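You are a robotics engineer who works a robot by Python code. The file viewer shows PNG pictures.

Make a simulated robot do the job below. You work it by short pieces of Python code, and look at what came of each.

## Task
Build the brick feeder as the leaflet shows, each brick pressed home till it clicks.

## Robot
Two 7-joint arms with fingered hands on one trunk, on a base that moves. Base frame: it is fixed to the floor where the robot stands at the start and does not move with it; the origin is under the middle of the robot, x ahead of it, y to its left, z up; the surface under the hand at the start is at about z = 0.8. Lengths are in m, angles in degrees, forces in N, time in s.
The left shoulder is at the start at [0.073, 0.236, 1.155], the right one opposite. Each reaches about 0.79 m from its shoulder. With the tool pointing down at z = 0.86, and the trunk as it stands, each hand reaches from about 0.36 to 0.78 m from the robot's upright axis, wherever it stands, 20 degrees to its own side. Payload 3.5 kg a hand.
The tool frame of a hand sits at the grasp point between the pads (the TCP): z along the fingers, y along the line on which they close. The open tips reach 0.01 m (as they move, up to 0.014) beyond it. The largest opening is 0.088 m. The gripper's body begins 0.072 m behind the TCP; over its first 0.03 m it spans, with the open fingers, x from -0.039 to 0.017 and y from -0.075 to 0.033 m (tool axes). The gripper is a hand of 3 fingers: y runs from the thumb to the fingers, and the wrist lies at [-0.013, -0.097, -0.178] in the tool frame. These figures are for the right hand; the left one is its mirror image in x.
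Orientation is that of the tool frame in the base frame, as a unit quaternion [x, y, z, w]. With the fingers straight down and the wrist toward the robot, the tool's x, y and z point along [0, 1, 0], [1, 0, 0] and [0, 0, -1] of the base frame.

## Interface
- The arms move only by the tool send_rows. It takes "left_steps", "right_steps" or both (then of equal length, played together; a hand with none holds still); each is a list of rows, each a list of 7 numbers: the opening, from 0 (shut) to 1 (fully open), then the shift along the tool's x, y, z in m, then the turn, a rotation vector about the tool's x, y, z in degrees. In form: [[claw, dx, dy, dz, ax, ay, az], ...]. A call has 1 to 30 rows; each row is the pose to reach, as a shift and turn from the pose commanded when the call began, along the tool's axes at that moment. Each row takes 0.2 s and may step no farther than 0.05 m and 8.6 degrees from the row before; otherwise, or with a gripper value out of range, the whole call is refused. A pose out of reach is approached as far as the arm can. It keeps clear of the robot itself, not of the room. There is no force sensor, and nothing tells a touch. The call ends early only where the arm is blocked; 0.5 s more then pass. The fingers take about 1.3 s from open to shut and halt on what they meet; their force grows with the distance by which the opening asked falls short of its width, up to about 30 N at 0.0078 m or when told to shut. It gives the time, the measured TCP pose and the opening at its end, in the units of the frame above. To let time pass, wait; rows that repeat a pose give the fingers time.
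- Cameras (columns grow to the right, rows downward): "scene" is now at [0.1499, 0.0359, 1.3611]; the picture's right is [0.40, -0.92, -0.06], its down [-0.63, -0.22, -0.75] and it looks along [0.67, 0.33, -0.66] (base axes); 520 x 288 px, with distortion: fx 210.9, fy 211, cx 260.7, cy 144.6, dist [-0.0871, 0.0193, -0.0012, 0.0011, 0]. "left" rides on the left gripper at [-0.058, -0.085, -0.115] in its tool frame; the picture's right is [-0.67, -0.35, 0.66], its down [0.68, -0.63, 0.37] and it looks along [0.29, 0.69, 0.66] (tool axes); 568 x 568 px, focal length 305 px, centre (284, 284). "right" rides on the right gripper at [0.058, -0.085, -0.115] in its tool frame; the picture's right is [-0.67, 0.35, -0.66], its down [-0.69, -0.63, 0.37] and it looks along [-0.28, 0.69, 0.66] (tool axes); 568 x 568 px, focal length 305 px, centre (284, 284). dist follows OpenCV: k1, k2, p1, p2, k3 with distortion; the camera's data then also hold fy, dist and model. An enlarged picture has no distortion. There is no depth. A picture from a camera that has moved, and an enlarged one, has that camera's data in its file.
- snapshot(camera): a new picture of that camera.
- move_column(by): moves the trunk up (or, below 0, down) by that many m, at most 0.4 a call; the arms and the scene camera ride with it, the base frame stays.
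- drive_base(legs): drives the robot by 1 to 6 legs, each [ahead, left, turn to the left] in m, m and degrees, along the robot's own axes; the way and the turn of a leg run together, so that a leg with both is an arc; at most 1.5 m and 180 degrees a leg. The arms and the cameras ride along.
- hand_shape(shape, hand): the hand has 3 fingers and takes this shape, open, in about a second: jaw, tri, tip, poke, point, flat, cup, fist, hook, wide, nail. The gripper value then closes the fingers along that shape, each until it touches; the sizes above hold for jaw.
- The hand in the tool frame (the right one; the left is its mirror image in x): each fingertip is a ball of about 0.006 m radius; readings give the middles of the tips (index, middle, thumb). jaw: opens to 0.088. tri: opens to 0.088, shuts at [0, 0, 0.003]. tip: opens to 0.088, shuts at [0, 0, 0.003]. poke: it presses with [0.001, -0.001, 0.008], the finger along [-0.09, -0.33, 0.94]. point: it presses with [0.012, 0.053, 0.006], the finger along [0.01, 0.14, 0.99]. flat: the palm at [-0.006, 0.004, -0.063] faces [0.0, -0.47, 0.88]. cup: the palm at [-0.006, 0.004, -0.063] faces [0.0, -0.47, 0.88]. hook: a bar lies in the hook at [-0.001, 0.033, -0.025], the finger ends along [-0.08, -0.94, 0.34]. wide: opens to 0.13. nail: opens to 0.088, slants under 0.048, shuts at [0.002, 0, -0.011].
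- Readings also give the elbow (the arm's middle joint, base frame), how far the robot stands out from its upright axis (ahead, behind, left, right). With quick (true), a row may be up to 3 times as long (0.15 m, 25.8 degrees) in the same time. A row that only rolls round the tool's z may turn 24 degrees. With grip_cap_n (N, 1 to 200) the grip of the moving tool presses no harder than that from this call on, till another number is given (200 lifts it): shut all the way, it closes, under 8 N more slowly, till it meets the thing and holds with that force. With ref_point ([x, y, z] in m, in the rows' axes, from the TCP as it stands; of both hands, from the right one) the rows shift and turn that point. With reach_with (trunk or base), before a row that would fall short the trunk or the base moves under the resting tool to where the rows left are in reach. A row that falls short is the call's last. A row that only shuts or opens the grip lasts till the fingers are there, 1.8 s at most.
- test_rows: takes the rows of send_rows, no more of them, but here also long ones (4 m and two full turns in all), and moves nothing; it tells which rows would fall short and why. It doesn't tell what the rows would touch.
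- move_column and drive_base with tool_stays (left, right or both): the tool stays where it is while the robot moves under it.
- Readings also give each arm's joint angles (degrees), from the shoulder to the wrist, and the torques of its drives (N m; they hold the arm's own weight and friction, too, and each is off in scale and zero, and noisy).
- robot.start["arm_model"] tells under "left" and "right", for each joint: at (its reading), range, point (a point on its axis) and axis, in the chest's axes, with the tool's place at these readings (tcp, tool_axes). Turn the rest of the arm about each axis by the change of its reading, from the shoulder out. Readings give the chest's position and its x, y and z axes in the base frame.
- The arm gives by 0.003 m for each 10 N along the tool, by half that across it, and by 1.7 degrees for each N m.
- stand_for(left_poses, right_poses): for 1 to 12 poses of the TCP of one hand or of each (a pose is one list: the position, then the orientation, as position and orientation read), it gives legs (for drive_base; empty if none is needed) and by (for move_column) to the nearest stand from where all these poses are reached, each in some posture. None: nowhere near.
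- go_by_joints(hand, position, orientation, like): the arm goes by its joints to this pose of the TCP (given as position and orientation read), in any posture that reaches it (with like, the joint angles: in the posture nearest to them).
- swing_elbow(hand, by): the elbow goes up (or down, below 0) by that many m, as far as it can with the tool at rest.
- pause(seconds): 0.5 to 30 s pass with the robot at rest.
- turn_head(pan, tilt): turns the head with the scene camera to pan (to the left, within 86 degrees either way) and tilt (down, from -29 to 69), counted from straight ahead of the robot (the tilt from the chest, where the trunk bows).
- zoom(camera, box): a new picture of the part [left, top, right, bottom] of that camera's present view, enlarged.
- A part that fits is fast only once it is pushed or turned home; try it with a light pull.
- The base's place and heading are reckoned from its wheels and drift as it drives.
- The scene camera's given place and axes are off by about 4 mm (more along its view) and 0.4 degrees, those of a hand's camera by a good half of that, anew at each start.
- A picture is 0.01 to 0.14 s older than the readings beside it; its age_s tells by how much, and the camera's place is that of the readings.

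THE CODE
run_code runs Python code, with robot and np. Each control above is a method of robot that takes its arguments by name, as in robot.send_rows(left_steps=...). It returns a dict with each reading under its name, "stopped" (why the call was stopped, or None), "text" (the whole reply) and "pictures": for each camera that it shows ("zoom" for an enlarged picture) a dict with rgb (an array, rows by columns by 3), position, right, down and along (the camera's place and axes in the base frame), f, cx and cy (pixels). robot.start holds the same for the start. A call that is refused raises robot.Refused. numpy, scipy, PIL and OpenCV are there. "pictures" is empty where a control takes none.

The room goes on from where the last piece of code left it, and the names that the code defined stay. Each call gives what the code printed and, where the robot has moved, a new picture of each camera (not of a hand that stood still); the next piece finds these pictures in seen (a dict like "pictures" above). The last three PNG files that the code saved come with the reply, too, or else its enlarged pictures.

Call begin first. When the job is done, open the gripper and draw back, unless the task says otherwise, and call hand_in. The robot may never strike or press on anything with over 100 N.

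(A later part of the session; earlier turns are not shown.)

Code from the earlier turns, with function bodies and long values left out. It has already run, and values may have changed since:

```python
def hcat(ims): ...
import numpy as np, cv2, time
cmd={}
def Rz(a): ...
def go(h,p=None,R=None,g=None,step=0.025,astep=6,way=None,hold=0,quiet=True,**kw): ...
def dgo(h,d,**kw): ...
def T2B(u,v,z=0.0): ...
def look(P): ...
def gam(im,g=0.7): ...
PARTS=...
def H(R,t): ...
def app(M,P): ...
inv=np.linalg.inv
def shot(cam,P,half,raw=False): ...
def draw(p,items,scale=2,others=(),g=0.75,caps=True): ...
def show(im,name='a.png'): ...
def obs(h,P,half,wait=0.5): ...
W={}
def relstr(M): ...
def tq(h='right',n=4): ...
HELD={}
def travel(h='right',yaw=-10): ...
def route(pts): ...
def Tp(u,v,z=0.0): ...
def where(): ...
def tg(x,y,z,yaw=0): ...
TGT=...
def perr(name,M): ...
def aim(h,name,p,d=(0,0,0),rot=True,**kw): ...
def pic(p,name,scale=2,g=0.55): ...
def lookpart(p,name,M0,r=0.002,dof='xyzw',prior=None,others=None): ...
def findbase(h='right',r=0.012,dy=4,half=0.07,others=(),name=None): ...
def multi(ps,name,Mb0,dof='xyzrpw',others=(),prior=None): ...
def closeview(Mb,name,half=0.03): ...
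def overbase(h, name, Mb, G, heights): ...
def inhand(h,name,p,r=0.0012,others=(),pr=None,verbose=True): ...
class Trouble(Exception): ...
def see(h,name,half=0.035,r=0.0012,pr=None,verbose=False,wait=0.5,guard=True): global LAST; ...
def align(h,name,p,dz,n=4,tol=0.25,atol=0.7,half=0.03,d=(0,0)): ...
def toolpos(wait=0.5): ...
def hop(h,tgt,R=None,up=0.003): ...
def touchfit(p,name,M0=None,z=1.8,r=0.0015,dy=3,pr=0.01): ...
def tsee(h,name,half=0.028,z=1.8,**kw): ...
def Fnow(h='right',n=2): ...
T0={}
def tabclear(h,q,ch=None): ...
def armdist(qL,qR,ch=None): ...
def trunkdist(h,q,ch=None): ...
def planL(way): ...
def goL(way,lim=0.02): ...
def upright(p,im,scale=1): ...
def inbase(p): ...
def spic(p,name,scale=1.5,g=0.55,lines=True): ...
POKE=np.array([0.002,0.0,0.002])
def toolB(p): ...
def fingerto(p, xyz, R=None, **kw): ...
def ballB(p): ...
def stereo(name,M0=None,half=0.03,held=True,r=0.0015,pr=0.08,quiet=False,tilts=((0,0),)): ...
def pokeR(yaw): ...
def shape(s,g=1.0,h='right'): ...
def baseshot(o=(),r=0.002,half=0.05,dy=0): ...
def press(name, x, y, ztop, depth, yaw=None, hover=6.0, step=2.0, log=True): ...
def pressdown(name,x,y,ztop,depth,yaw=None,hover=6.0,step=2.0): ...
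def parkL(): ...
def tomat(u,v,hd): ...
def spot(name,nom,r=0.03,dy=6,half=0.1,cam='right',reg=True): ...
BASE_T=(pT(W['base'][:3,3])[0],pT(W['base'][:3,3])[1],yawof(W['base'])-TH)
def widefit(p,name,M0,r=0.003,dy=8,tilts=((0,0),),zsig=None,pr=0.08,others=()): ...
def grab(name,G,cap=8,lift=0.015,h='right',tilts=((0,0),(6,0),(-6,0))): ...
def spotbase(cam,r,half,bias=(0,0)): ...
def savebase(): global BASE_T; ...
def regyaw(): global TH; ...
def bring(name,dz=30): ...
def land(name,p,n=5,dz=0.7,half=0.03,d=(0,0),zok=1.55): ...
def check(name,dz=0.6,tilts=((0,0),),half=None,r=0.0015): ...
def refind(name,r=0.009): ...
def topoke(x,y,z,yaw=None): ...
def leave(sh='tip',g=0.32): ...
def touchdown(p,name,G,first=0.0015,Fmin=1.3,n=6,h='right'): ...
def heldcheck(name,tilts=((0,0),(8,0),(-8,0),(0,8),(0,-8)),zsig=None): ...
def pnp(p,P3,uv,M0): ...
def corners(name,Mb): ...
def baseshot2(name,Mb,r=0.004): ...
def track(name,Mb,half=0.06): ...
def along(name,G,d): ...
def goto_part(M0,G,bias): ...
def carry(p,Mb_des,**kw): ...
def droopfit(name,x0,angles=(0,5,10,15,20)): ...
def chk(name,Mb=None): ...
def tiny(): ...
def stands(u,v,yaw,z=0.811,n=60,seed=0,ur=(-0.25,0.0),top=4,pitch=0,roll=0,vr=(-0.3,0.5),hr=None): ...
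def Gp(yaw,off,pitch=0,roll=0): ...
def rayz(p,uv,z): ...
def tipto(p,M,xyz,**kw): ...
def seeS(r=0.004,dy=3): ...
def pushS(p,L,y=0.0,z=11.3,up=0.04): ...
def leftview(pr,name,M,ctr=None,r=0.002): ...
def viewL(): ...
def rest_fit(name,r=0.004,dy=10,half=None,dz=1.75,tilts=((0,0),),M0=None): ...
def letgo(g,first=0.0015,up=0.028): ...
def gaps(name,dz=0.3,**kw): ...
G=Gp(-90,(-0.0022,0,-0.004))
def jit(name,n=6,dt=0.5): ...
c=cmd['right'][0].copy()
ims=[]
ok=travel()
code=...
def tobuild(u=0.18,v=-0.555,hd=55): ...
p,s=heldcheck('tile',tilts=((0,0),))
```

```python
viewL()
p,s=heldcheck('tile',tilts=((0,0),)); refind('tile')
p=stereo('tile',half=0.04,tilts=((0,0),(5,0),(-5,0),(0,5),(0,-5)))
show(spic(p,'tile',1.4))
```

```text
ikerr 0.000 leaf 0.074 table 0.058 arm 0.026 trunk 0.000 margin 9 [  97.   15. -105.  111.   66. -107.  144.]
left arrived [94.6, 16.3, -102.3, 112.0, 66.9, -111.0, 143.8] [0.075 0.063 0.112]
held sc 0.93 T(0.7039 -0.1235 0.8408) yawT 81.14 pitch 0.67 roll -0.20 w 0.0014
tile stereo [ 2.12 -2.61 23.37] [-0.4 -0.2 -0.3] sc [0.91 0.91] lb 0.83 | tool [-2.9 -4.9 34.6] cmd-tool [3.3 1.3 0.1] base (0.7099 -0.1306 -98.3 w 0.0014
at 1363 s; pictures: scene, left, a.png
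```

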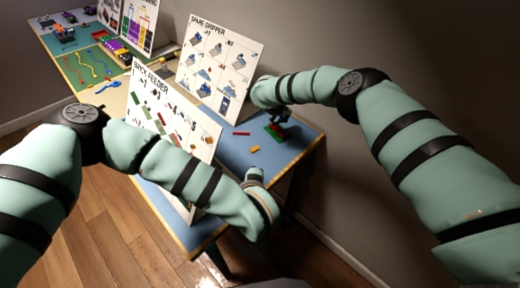

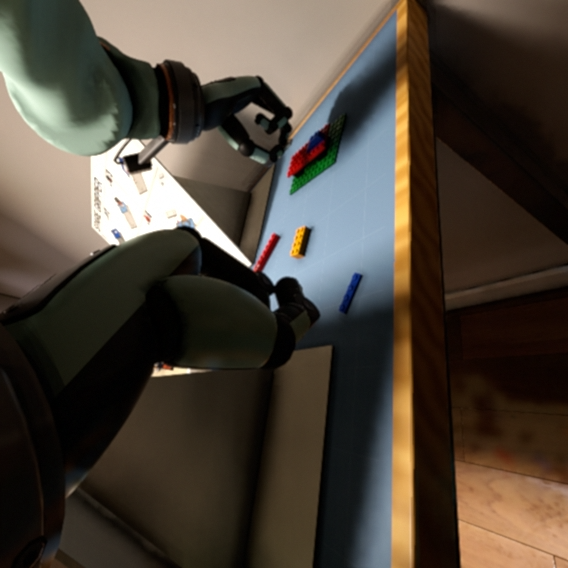

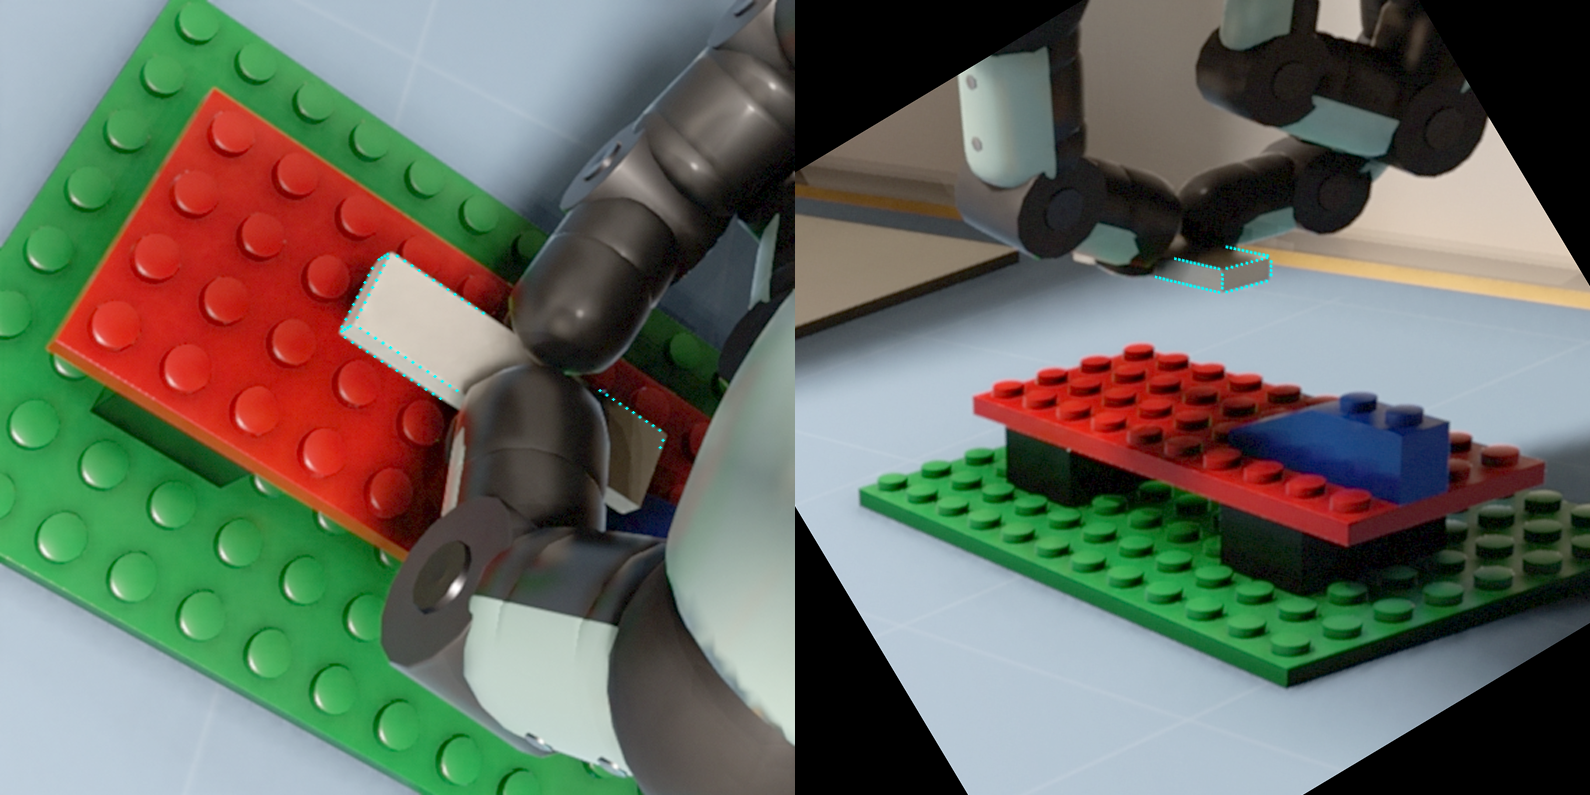

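```python
TIL=((0,0),(4,0),(-4,0))
aim('right','tile',p,(-1,0,10)); p=stereo('tile',half=0.035,tilts=TIL)
aim('right','tile',p,(-1,0,5)); p=stereo('tile',half=0.03,tilts=TIL)
print(np.round(app(toolB(p),p['tips'][[0,2]])*1000,1))
show(spic(p,'tile',1.4))
```

```text
tile stereo [-1.84  0.61 10.38] [ 0.8 -0.2 -0. ] sc [0.95 0.92] lb 0.83 | tool [-6.9 -1.7 21.6] cmd-tool [ 2.4 -0.5 -0.6] base (0.7103 -0.1298 -98.4 w 0.0014
tile stereo [-0.29 -0.81  4.76] [-0.1 -0.7 -0.1] sc [0.96 0.93] lb 0.83 | tool [-5.4 -3.2 16.1] cmd-tool [ 2.8  0.3 -0.6] base (0.7108 -0.1300 -98.4 w 0.0014
[[ -7.9   2.3  27. ]
 [ -7.  -12.9  28.6]]
at 1366 s; pictures: scene, right, a.png
```

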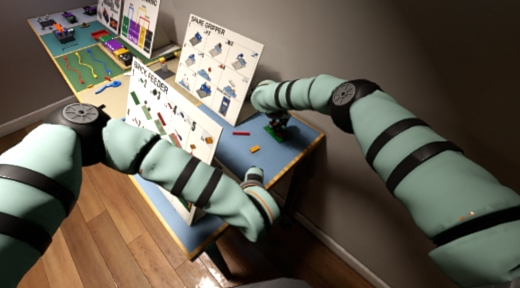

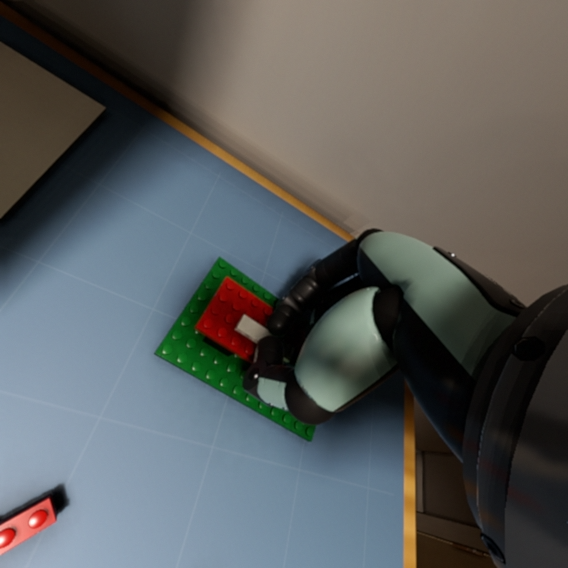

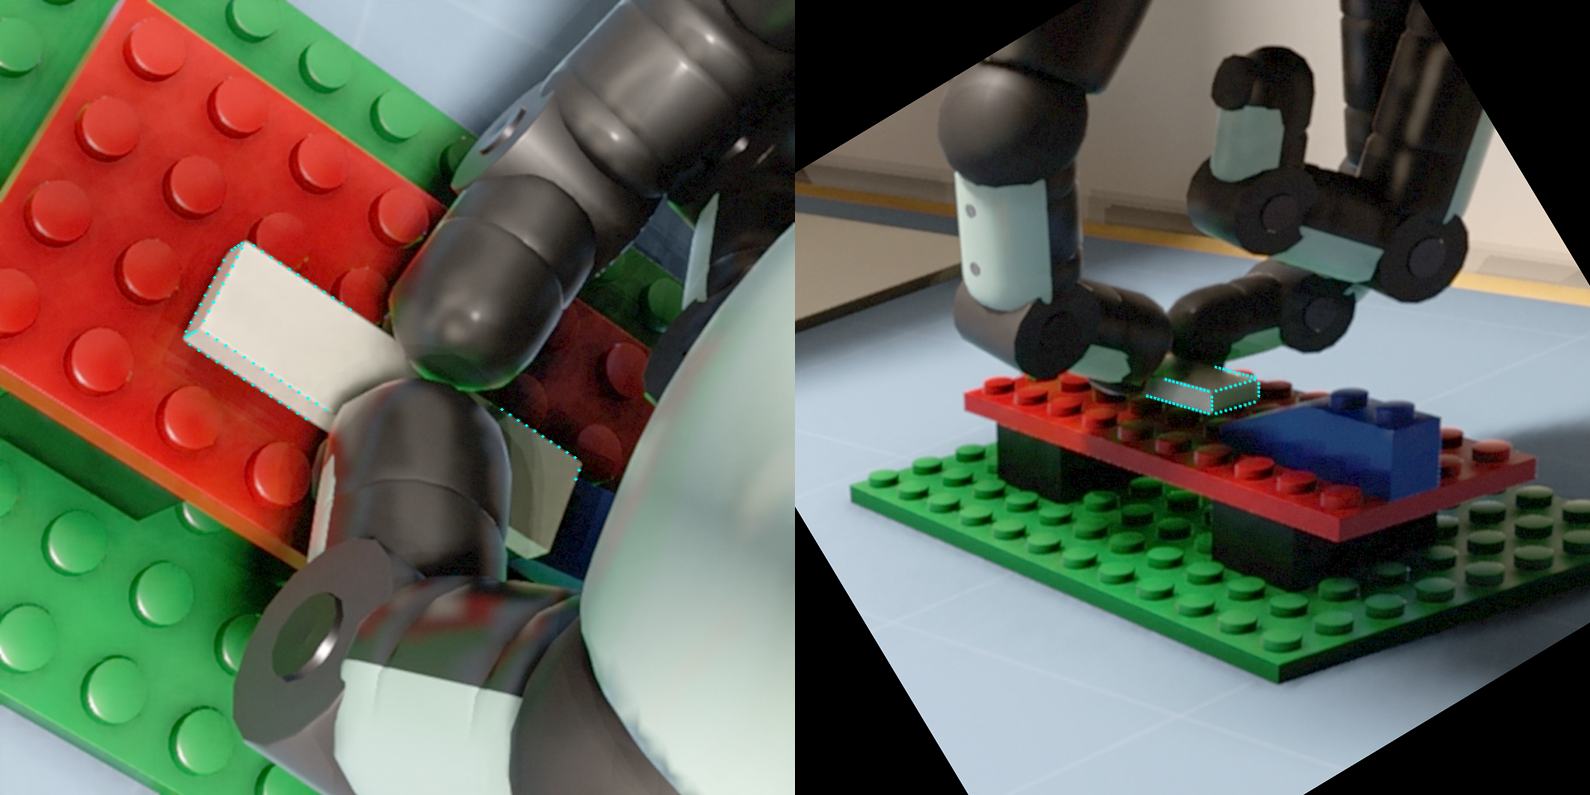

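```python
code='''
def land2(name,p,n=5,dz=1.8,half=0.03,d=(0,0),zok=2.3,tol=0.35,atol=0.8,up=0.003,tilts=((0,0),)):
    h='right'; e,a=perr(name,p['M']); Bx=W['base'][:3,:3]; d3=np.array([d[0],d[1],0.])
    tgt=cmd[h][0]-Bx@(e-d3-[0,0,dz])/1000; R=cmd[h][1]
    if abs(a[2])>0.4:
        Q=Rz(-a[2]); R=Q@R; tgt=tgt+(Q-np.eye(3))@(p['tool'][:3,3]-p['M'][:3,3])
    for i in range(n):
        hop(h,tgt,R,up); p=stereo(name,half=half,tilts=tilts); e,a=perr(name,p['M']); F=Fnow(n=1)
        lat=np.hypot(e[0]-d[0],e[1]-d[1]); print('     F',F)
        if min(p['sc'])<0.45: print('poor fit'); return p,False
        if e[2]<zok and lat<tol and abs(a[2])<atol: return p,True
        if F[2]<-6: print('force'); return p,False
        g=0.8 if i==0 else 0.55; Bx=W['base'][:3,:3]
        tgt=tgt-Bx@np.array([e[0]-d[0],e[1]-d[1],0])*g/1000
        if F[2]>-0.8 and e[2]>dz: tgt=tgt-[0,0,min(0.7*(e[2]-dz),1.0)/1000]
        if F[2]<-2: tgt=tgt+[0,0,0.0004]
        if abs(a[2])>0.4:
            Q=Rz(-a[2]*g); c=p['M'][:3,3]; R=Q@R; tgt=tgt+(Q-np.eye(3))@(p['tool'][:3,3]-c)
    return p,False
'''
open('lib35.py','a').write(code); exec(code)
T0['right']=tq()
p,ok=land2('tile',p,d=(-0.3,0),dz=1.8,n=5); print(ok)
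show(spic(p,'tile',1.4))
```

```text
right at [ 0.6676 -0.0351  0.8137] err mm [-3.5 -1.1  0.2] deg [-0.24  0.2   0.13] w 0.0014 elbow [0.5663, -0.3062, 1.1432]
tile stereo [-0.54  0.29  1.8 ] [-0.6 -0.7 -0. ] sc [1.   0.84] lb 0.83 | tool [-5.7 -2.1 13.1] cmd-tool [ 3.4  1.  -0.6] base (0.7098 -0.1308 -98.5 w 0.0014
     F [ 0.1  0.2 -0. ]
right at [ 0.667  -0.0349  0.8147] err mm [-3.8 -0.7  1.2] deg [-0.24  0.2   0.13] w 0.0014 elbow [0.5634, -0.3093, 1.1462]
tile stereo [-0.05 -0.27  2.66] [-0.6 -0.9 -0.2] sc [0.98 0.91] lb 0.83 | tool [-5.2 -2.7 13.9] cmd-tool [ 3.4  0.8 -1.6] base (0.7102 -0.1303 -98.3 w 0.0014
     F [ 0.3  0.5 -0.3]
right at [ 0.6674 -0.034   0.8141] err mm [-3.6  0.   1.2] deg [-0.24  0.2   0.13] w 0.0014 elbow [0.5624, -0.3074, 1.1432]
tile stereo [-0.85 -0.07  1.76] [-0.6 -0.5 -0.1] sc [0.99 0.85] lb 0.83 | tool [-6.  -2.5 13. ] cmd-tool [ 3.6  0.1 -1. ] base (0.7099 -0.1303 -98.5 w 0.0014
     F [ 0.2  0.  -0.3]
right at [ 0.668  -0.0338  0.8142] err mm [-3.   0.5  1.3] deg [-0.24  0.2   0.13] w 0.0015 elbow [0.5685, -0.3086, 1.144]
tile stereo [0.03 0.02 1.43] [-0.9 -0.1  0.1] sc [0.99 0.78] lb 0.82 | tool [-5.1 -2.4 12.6] cmd-tool [ 3.5 -0.3 -0.8] base (0.7101 -0.1293 -98.6 w 0.0015
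     F [ 0.3  0.2 -1.1]
True
at 1378 s; pictures: scene, right, a.png
```

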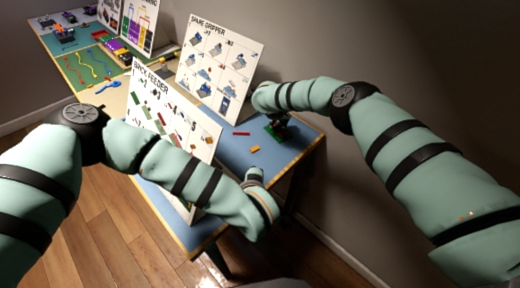

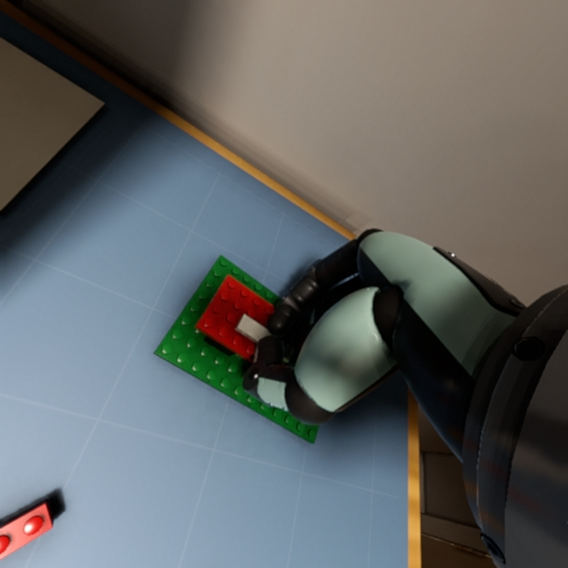

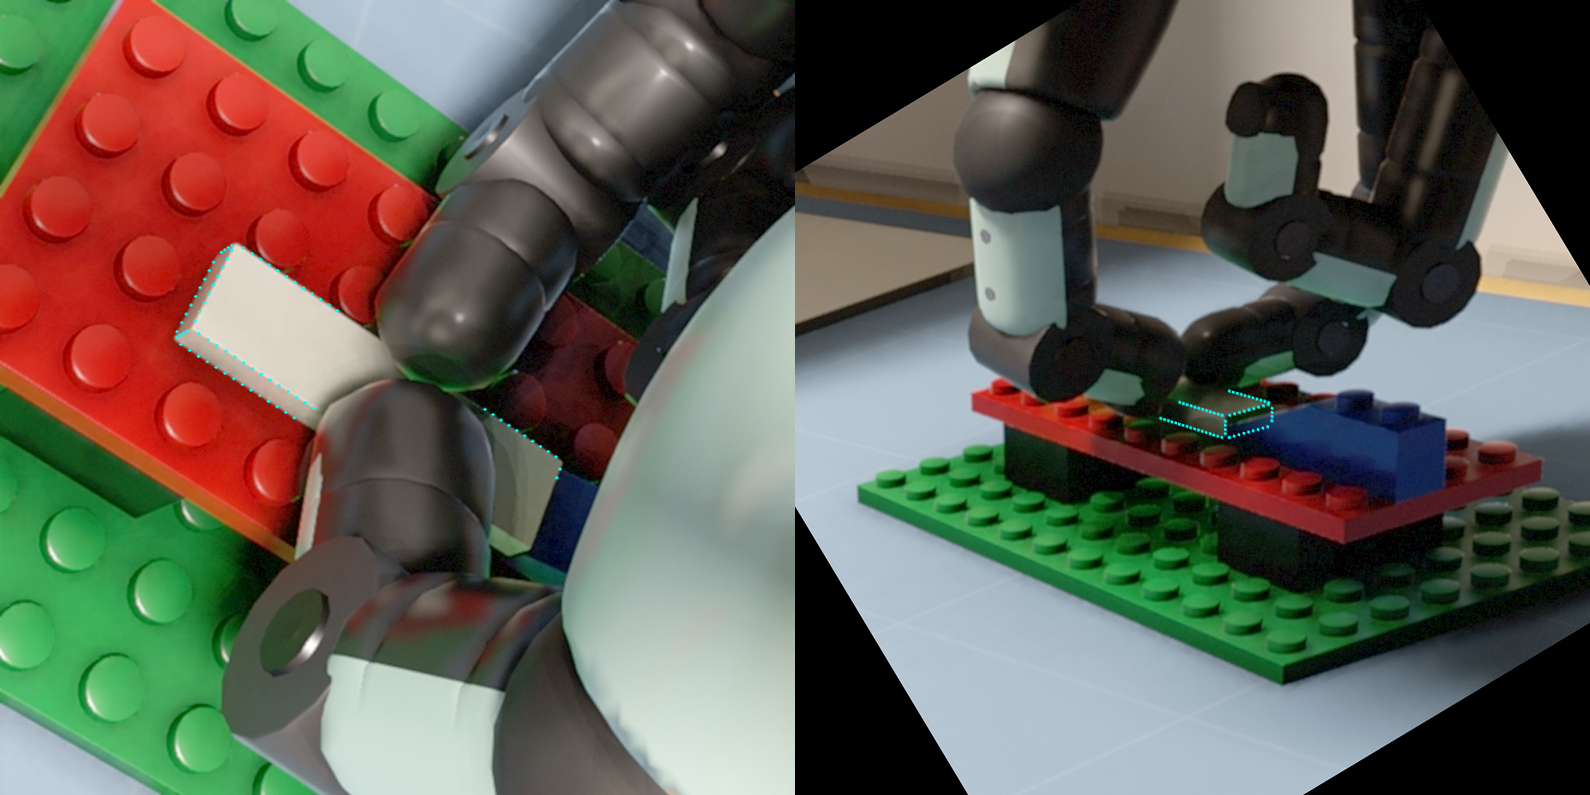

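```python
letgo(0.18,first=0.0012)
p=rest_fit('tile',dz=1.5); show(spic(p,'tile',1.4))
```

```text
tile stereo [ 1.1  -0.27  3.48] [-0.2  0.5  0.3] sc [0.42 0.83] lb 0.86 | tool [-4.4 -3.  39.7] cmd-tool [ 2.8 -0.   0.4] base (0.7114 -0.1290 -98.1 w 0.0173
at 1381 s; pictures: scene, right, a.png
```

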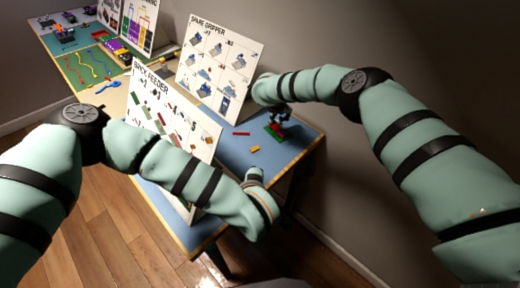

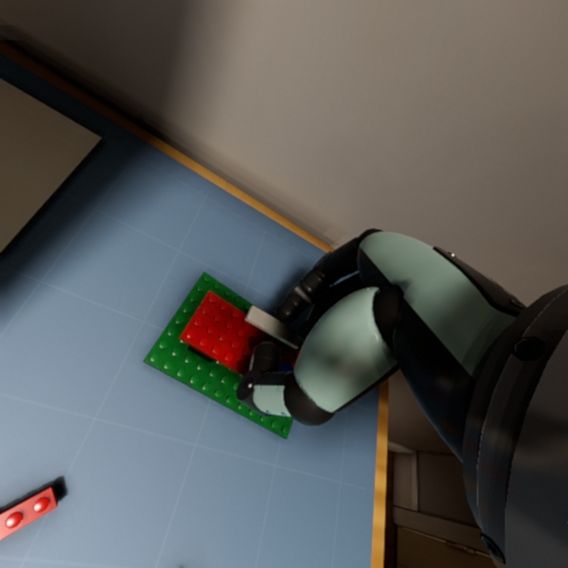

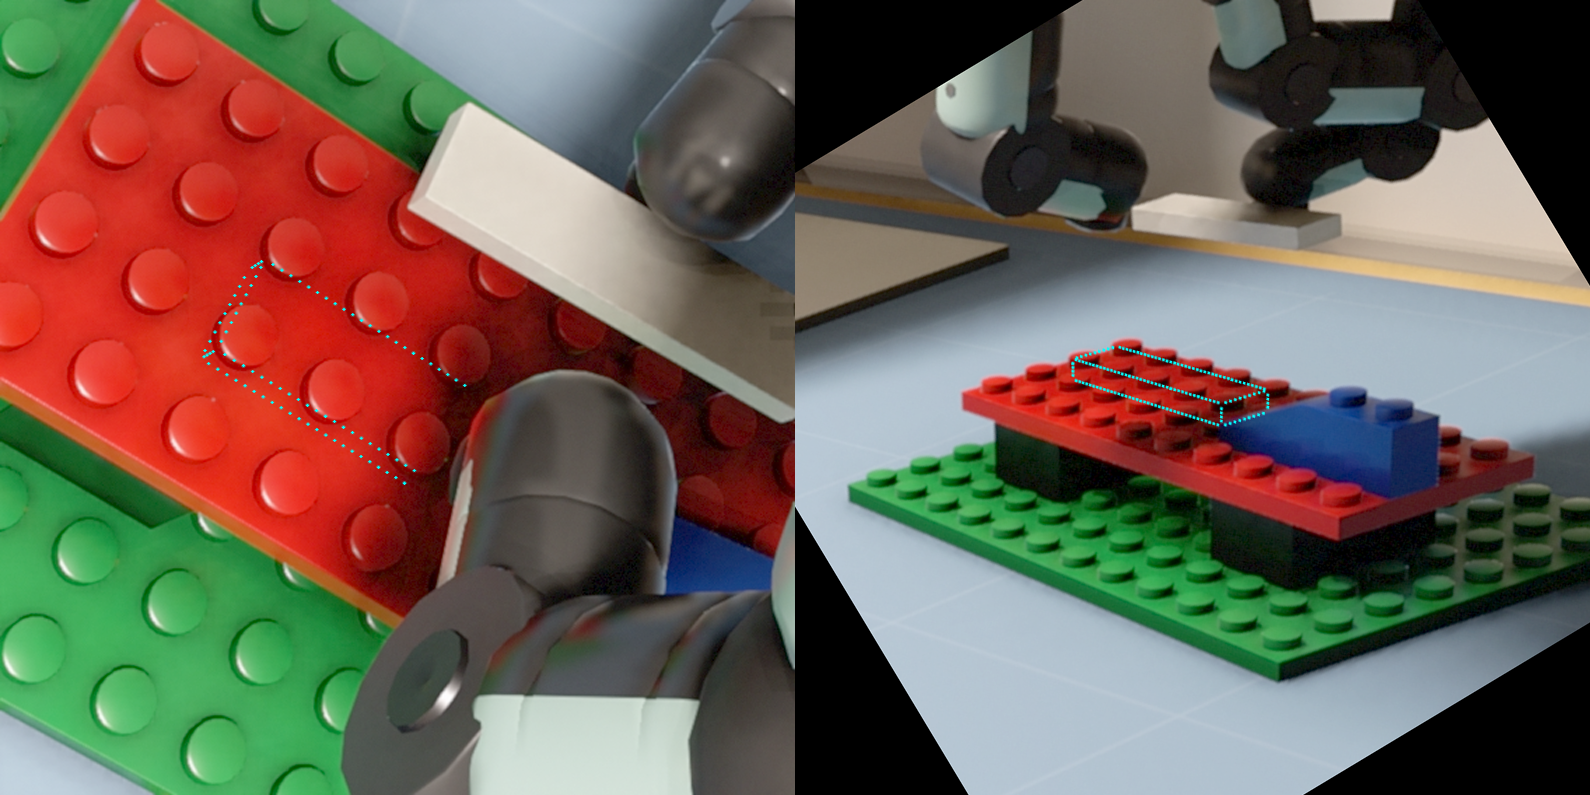

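```python
p=obs('right',app(H(cmd['right'][1],cmd['right'][0]),np.array([0.002,0.006,-0.005])),0.025)
M0=p['tool']@HELD['right']; M0[:3,3]+=p['tool'][:3,:3]@np.array([0,0.010,0])
M,s=widefit(p,'tile',M0,r=0.004,dy=8); print(s)
p=stereo('tile',M0=M,half=0.05,tilts=TIL); print(relstr(G@HELD['right']))
print('tips in part',np.round(app(inv(HELD['right']),p['tips'][[0,2]])*1000,1).tolist())
a=shot('right',W['tile'][:3,3],0.022); b=shot('left',W['tile'][:3,3],0.02)
show(hcat([cv2.resize(gam(a['rgb'],0.5),None,fx=1.4,fy=1.4),upright(b,cv2.resize(gam(b['rgb'],0.5),None,fx=1.4,fy=1.4))]))
```

```text
0.8613829053850319
tile stereo [ 4.07  9.09 25.44] [ 2.4 -2.5  2.3] sc [0.86 0.89] lb 0.85 | tool [-4.2 -3.  39.8] cmd-tool [ 2.8 -0.   0.4] base (0.7114 -0.1288 -98.1 w 0.0173
mm [-1.33 -7.74 -1.36] deg [-9.95  9.26  8.75]
tips in part [[-0.9, -7.7, 5.8], [3.3, 21.2, 12.4]]
at 1382 s; pictures: scene, a.png
```

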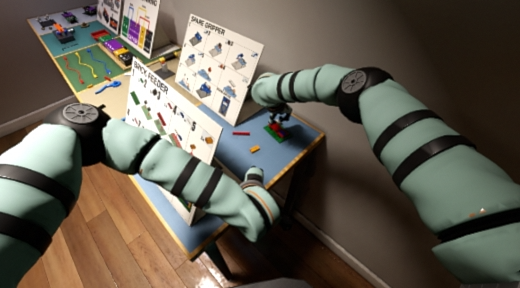

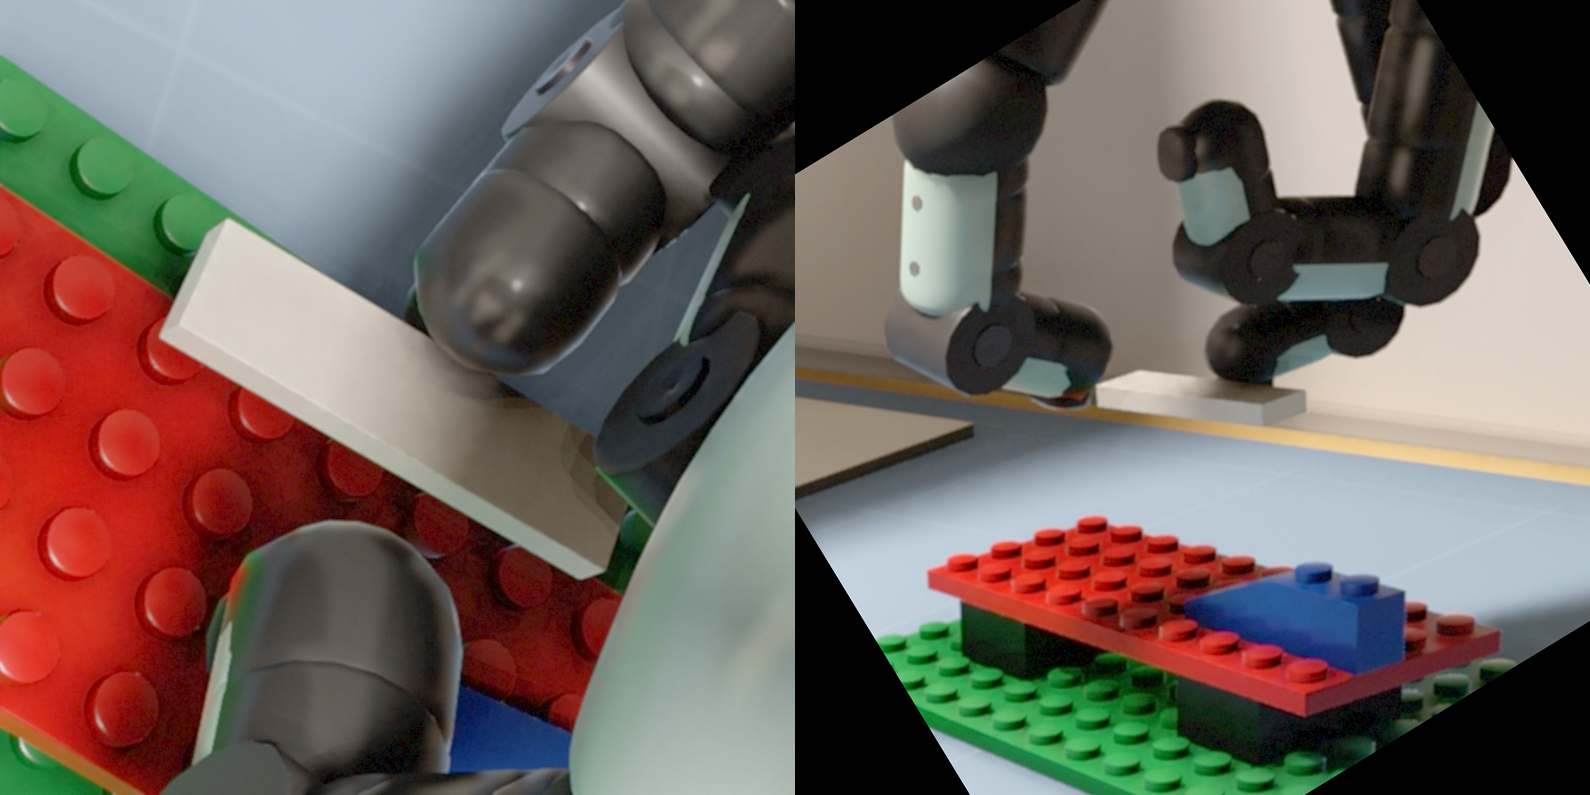

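```python
aim('right','tile',p,(-1,0,9)); p=stereo('tile',half=0.035,tilts=TIL)
aim('right','tile',p,(-1,0,4.5)); p=stereo('tile',half=0.03,tilts=TIL)
print('tips in part',np.round(app(inv(HELD['right']),p['tips'][[0,2]])*1000,1).tolist())
if min(p['sc'])>0.6:
    T0['right']=tq()
    p,ok=land2('tile',p,d=(-0.2,0),dz=1.5,zok=1.6,n=5); print(ok)
show(spic(p,'tile',1.4))
```

```text
right at [ 0.6574 -0.0271  0.8244] err mm [-4.7  1.4 -0.4] deg [-0.19  0.11  0.32] w 0.0173 elbow [0.5701, -0.3088, 1.1557]
tile stereo [-1.84 -0.11  9.05] [ 7.3 -1.3  1.6] sc [0.91 0.95] lb 0.84 | tool [-10.6 -12.3  24.3] cmd-tool [ 4.2 -0.5 -0.1] base (0.7103 -0.1291 -98.0 w 0.0173
right at [ 0.6579 -0.0298  0.8206] err mm [-4.3 -0.7 -0.7] deg [ 0.04 -0.01 -0.2 ] w 0.0173 elbow [0.5857, -0.3172, 1.151]
tile stereo [-1.33 -1.29  1.71] [7.2 0.6 0.2] sc [0.89 0.9 ] lb 0.85 | tool [ -9.9 -12.   20.1] cmd-tool [ 3.6  0.  -0.1] base (0.7105 -0.1296 -98.1 w 0.0173
tips in part [[-1.6, -10.7, 6.2], [3.4, 15.5, 19.8]]
tile stereo [-1.42 -0.22  1.21] [8.3 3.4 4.6] sc [0.59 0.83] lb 0.87 | tool [-8.5 -9.3 20.7] cmd-tool [ 1.3  0.6 -0.3] base (0.7115 -0.1301 -98.1 w 0.0173
     F [ 0.2  0.6 -0.6]
tile stereo [-1.08 -1.58  1.91] [ 5.1  0.2 -1. ] sc [0.94 0.88] lb 0.86 | tool [-7.7 -9.5 21.3] cmd-tool [ 2.4  0.4 -1.7] base (0.7108 -0.1296 -98.2 w 0.0173
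     F [0.1 0.3 0.2]
tile stereo [-1.36 -1.52  1.87] [ 5.8  0.5 -0.9] sc [0.95 0.9 ] lb 0.88 | tool [-7.5 -8.1 20.6] cmd-tool [ 0.5 -0.2 -0.9] base (0.7121 -0.1295 -98.1 w 0.0172
     F [ 0.4  0.5 -0.4]
tile stereo [-1.37 -1.56  1.94] [ 5.4  0.2 -1. ] sc [0.93 0.89] lb 0.88 | tool [-6.5 -7.7 20. ] cmd-tool [ 1.6  0.8 -0.5] base (0.7114 -0.1300 -98.1 w 0.0172
     F [ 0.   0.3 -0. ]
tile stereo [-1.38 -1.44  1.84] [ 6.7  0.5 -0.8] sc [0.95 0.89] lb 0.87 | tool [-6.8 -6.5 19.4] cmd-tool [ 1.7 -0.2  0.5] base (0.7110 -0.1299 -98.1 w 0.0172
     F [ 0.1  0.3 -0. ]
False
at 1400 s; pictures: scene, right, a.png
```

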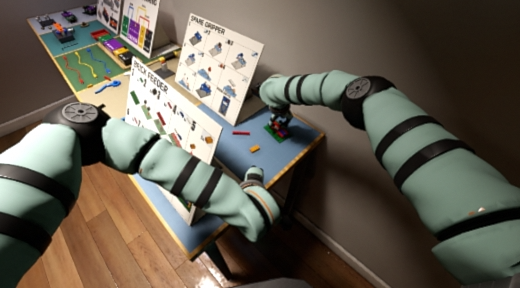

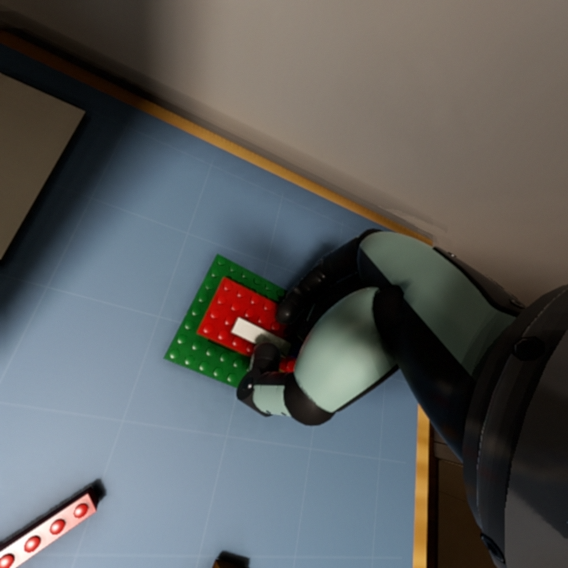

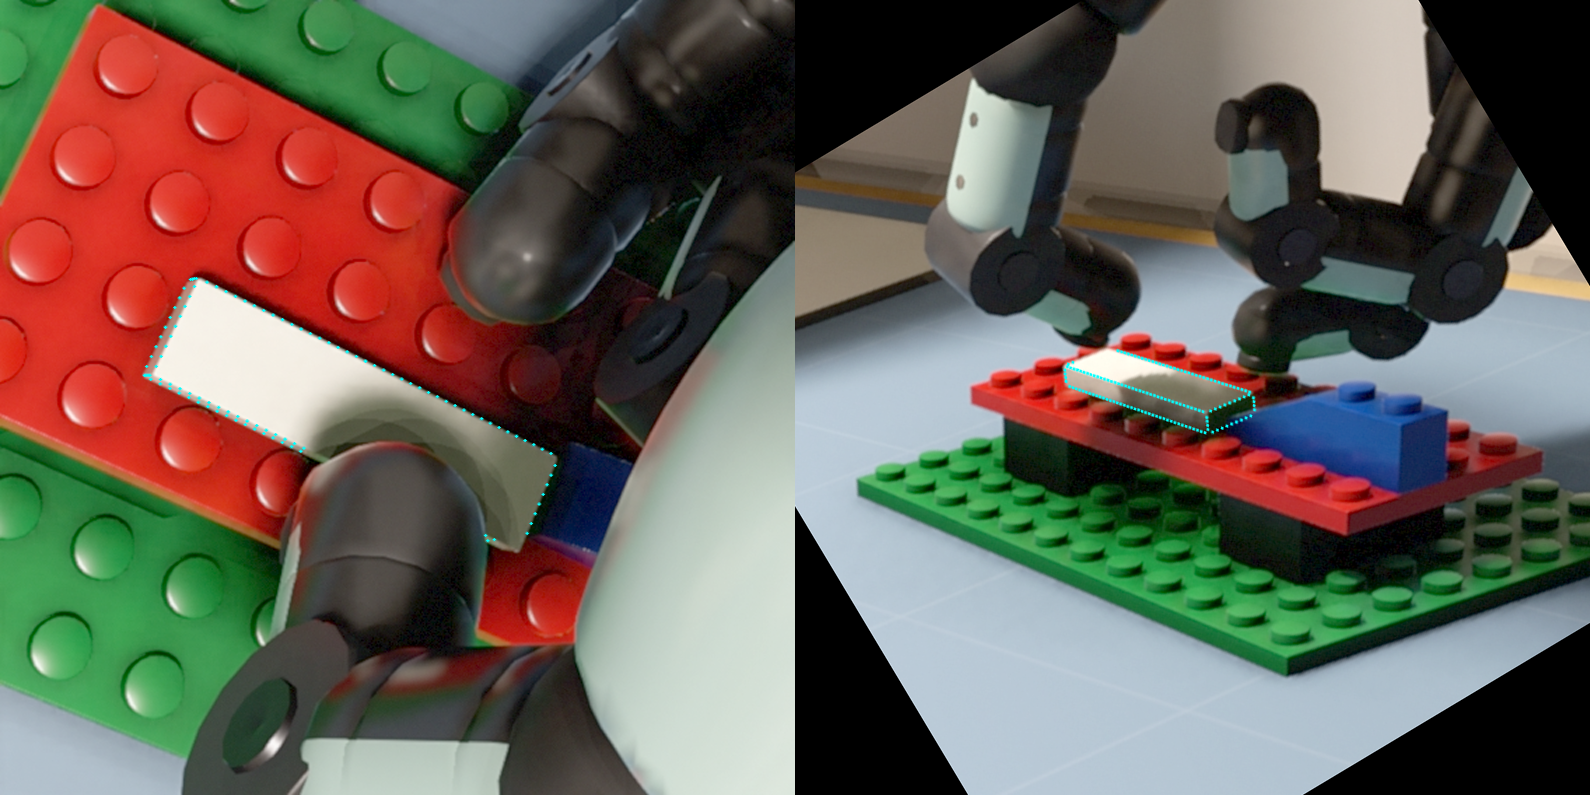

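```python
dgo('right',[0,0,0.035],step=0.008)
Mb=p['Mb'].copy()
topoke(-9.4,-4.5,42)
p=rest_fit('tile',M0=Mb,r=0.002,dy=3,tilts=TIL); print(ballB(p)); show(spic(p,'tile',1.3))
```

```text
plan q [  80.   51. -101.   71.    2.   -4.  106.] err 0.0 {'SG': (0.074, 'cam'), 'wall': (0.041, 'wrist')}
right at [ 0.6636 -0.0307  0.8431] err mm [-2.9 -0.6  0.7] deg [0.07 0.06 0.09] w 0.0 elbow [0.6861, -0.4245, 1.1405]
arrived q [80.8, 51.4, -101.3, 73.2, 0.2, -5.7, 109.3] {'BF': (0.147, 'wrist'), 'SG': (0.099, 'palm'), 'wall': (0.045, 'wrist')}
tile stereo [-1.35 -1.37  1.82] [ 7.8  0.3 -0.8] sc [0.99 0.98] lb 0.90 | tool [-8.6 -6.9 42.7] cmd-tool [ 2.5  1.2 -0.6] base (0.7109 -0.1303 -97.8 w 0.0
[-9.583  -9.2828 41.043 ]
at 1410 s; pictures: scene, right, a.png
```

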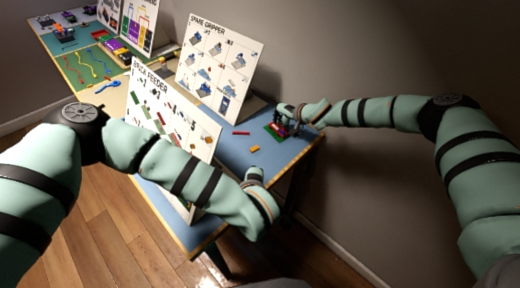

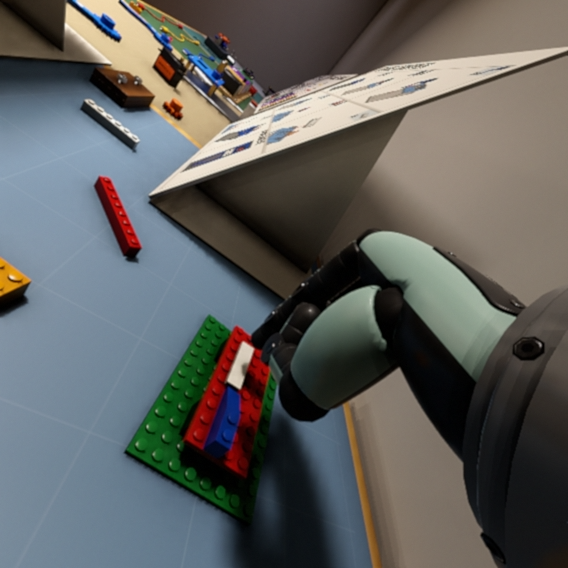

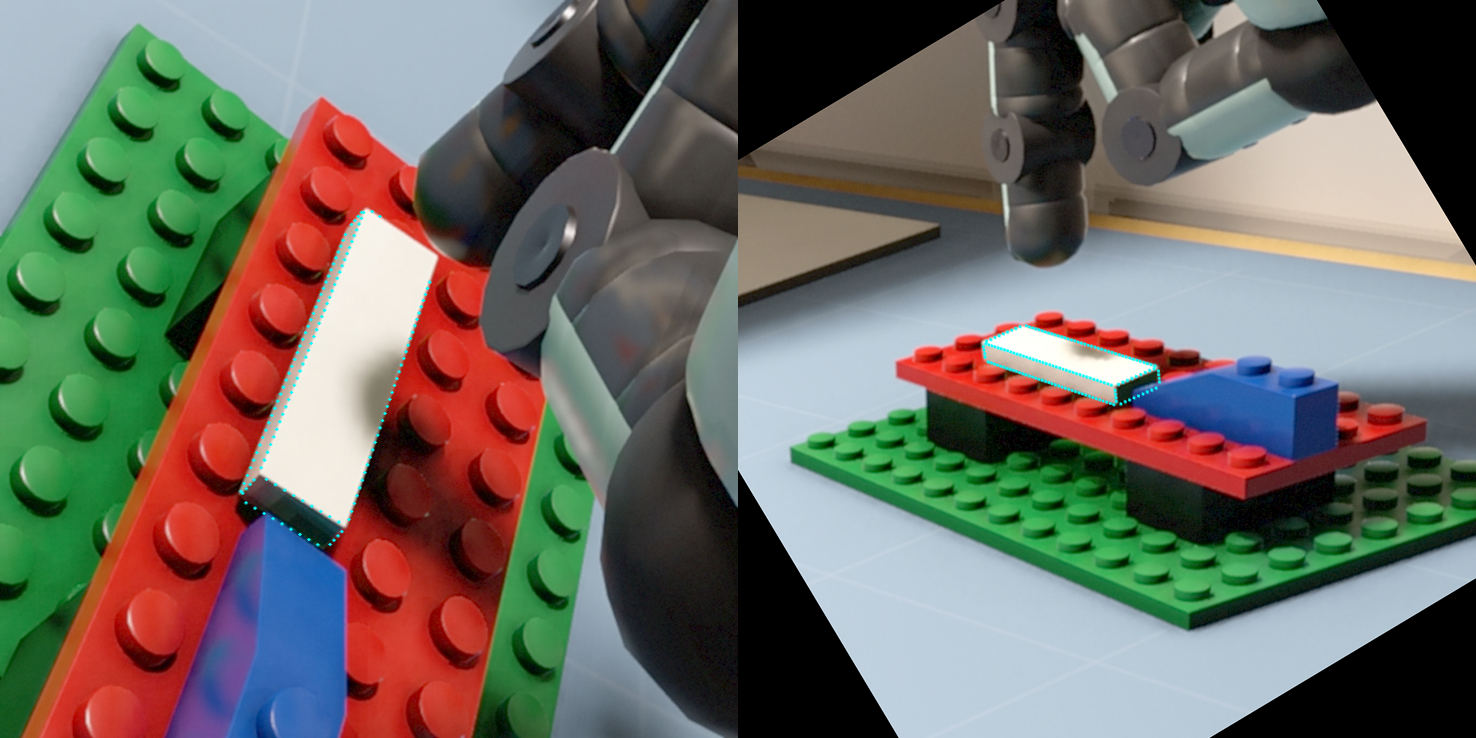

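```python
code='''
def lookp(name,Mb,half=0.03,tilts=((0,0),)):
    p=stereo(name,M0=W['base']@Mb,held=False,half=half,tilts=tilts); print('      ball',np.round(app(toolB(p),POKE)*1000,1)); return p
def bmove(d,**kw):
    return dgo('right',W['base'][:3,:3]@np.array(d)/1000.,**kw)
'''
open('lib35.py','a').write(code); exec(code)
fingerto(p,(-9.4,-4.5,31)); p=lookp('tile',p['Mb'])
T0['right']=tq()
fingerto(p,(-9.4,-4.5,26.6)); p=lookp('tile',p['Mb'],tilts=TIL); print(Fnow())
show(spic(p,'tile',1.3))
```

```text
tile stereo [-1.29 -1.5   1.78] [ 6.8  0.2 -0.8] sc [0.99 0.98] lb 0.89 | tool [-9.2 -2.  31.5] cmd-tool [1.4 0.9 0.3] base (0.7117 -0.1305 -97.9 w 0.0
      ball [-9.8 -4.2 29.9]
tile stereo [-1.23 -1.52  1.87] [ 3.5  0.2 -0.7] sc [0.97 0.95] lb 0.88 | tool [-8.9 -1.9 27.6] cmd-tool [2.1 0.6 1.3] base (0.7105 -0.1303 -97.9 w 0.0
      ball [-9.6 -4.1 25.9]
[-0.1 -0.  -0.1]
at 1416 s; pictures: scene, right, a.png
```

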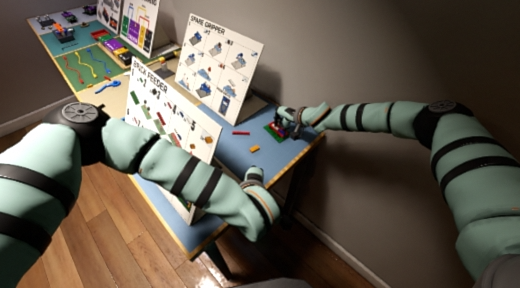

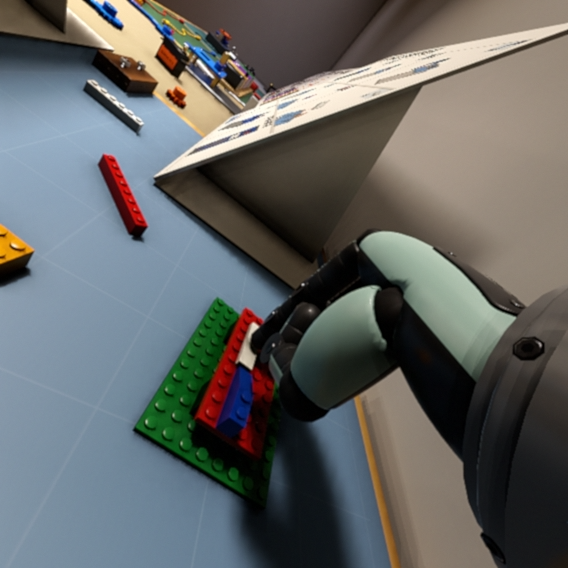

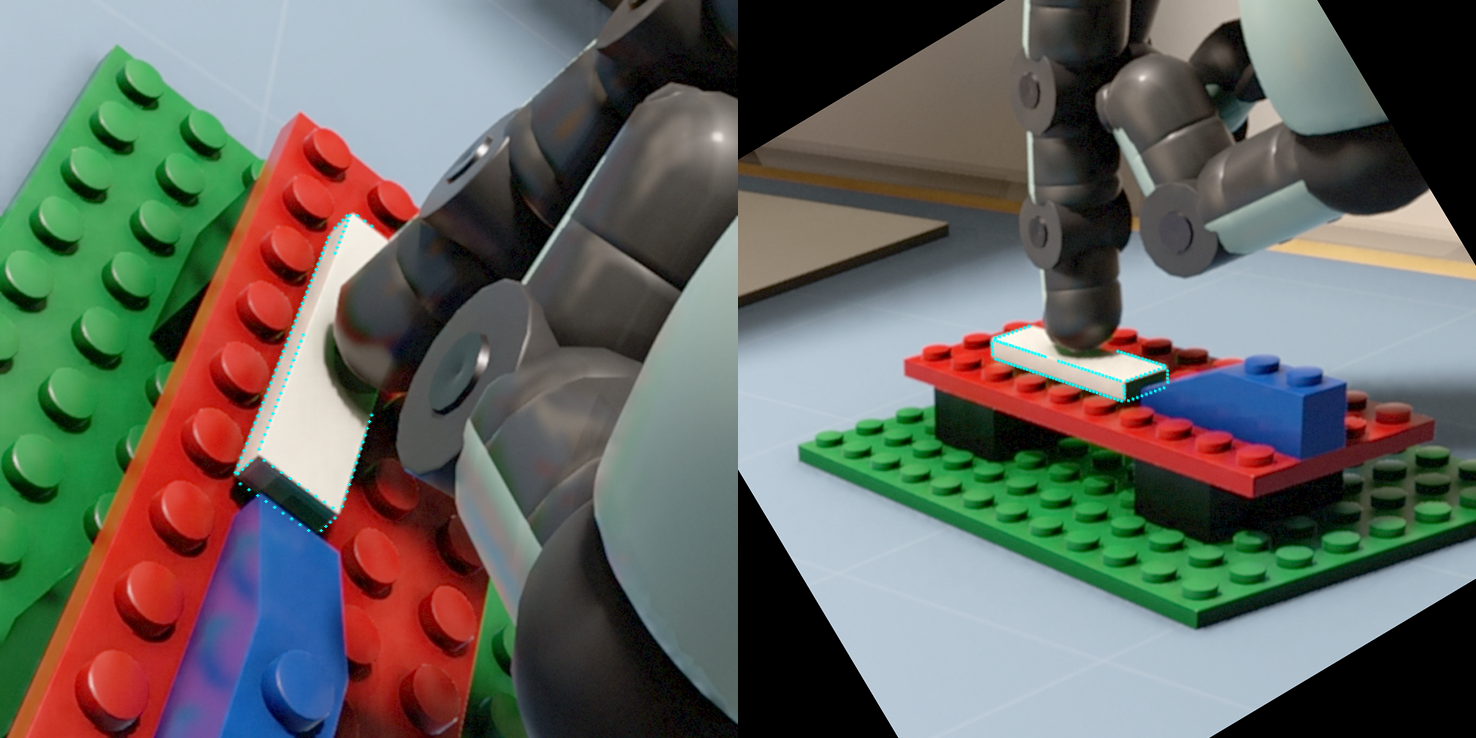

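```python
bmove((0,0,-1.2)); p=lookp('tile',p['Mb']); print(Fnow())
bmove((1.4,1.5,0)); p=lookp('tile',p['Mb'],tilts=TIL); print(Fnow())
show(spic(p,'tile',1.3))
```

```text
tile stereo [-1.03 -1.91  1.89] [1.8 0.3 0.1] sc [0.93 0.93] lb 0.89 | tool [-7.2 -2.9 27.2] cmd-tool [1.8 0.5 1.1] base (0.7121 -0.1287 -97.9 w 0.0
      ball [-7.9 -5.1 25.5]
[ 0.1 -0.4 -1.2]
tile stereo [ 1.53 -3.52  4.55] [ 2.5 -0.2  1.4] sc [0.5  0.85] lb 0.88 | tool [-8.  -2.4 27.3] cmd-tool [0.4 1.1 1.2] base (0.7141 -0.1318 -98.0 w 0.0
      ball [-8.6 -4.5 25.6]
[-0.  -0.7  0.3]
at 1420 s; pictures: scene, a.png
```

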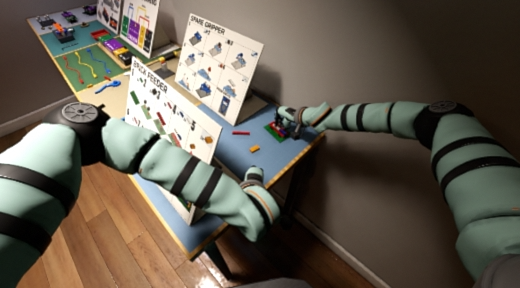

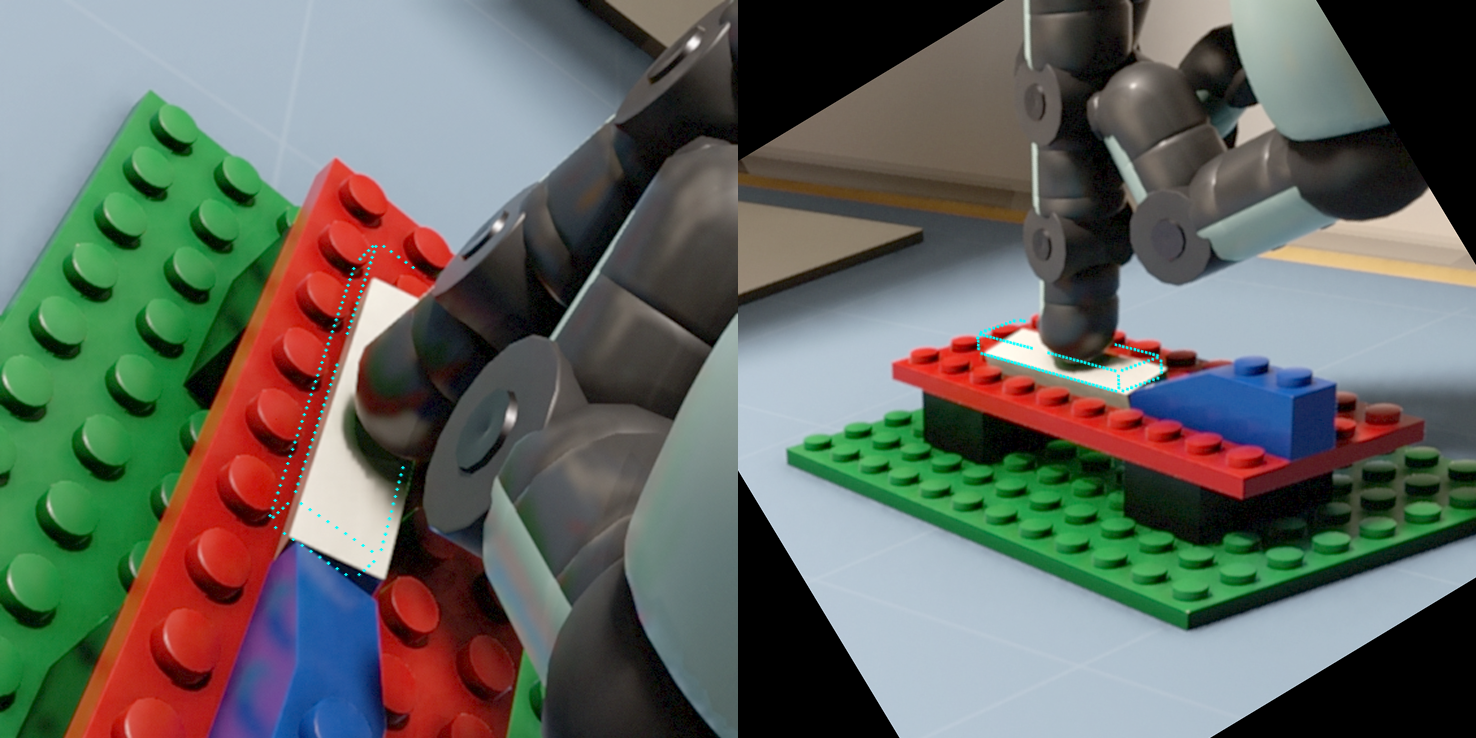

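```python
Mb=tg(0,-0.5,1.0)@TGT['tile']
p=lookp('tile',Mb,tilts=((0,0),(8,0),(14,0),(20,0)))
show(spic(p,'tile',1.3),'b.png'); show(spic(p,'tile',1.3,lines=False))
```

```text
tile stereo [ 0.08 -0.05  1.34] [8.8 1.9 0.5] sc [0.91 0.94] lb 0.88 | tool [-8.2 -3.  27.4] cmd-tool [1.7 0.3 1. ] base (0.7135 -0.1310 -97.9 w 0.0
      ball [-8.8 -5.2 25.7]
at 1420 s; pictures: scene, b.png, a.png
```

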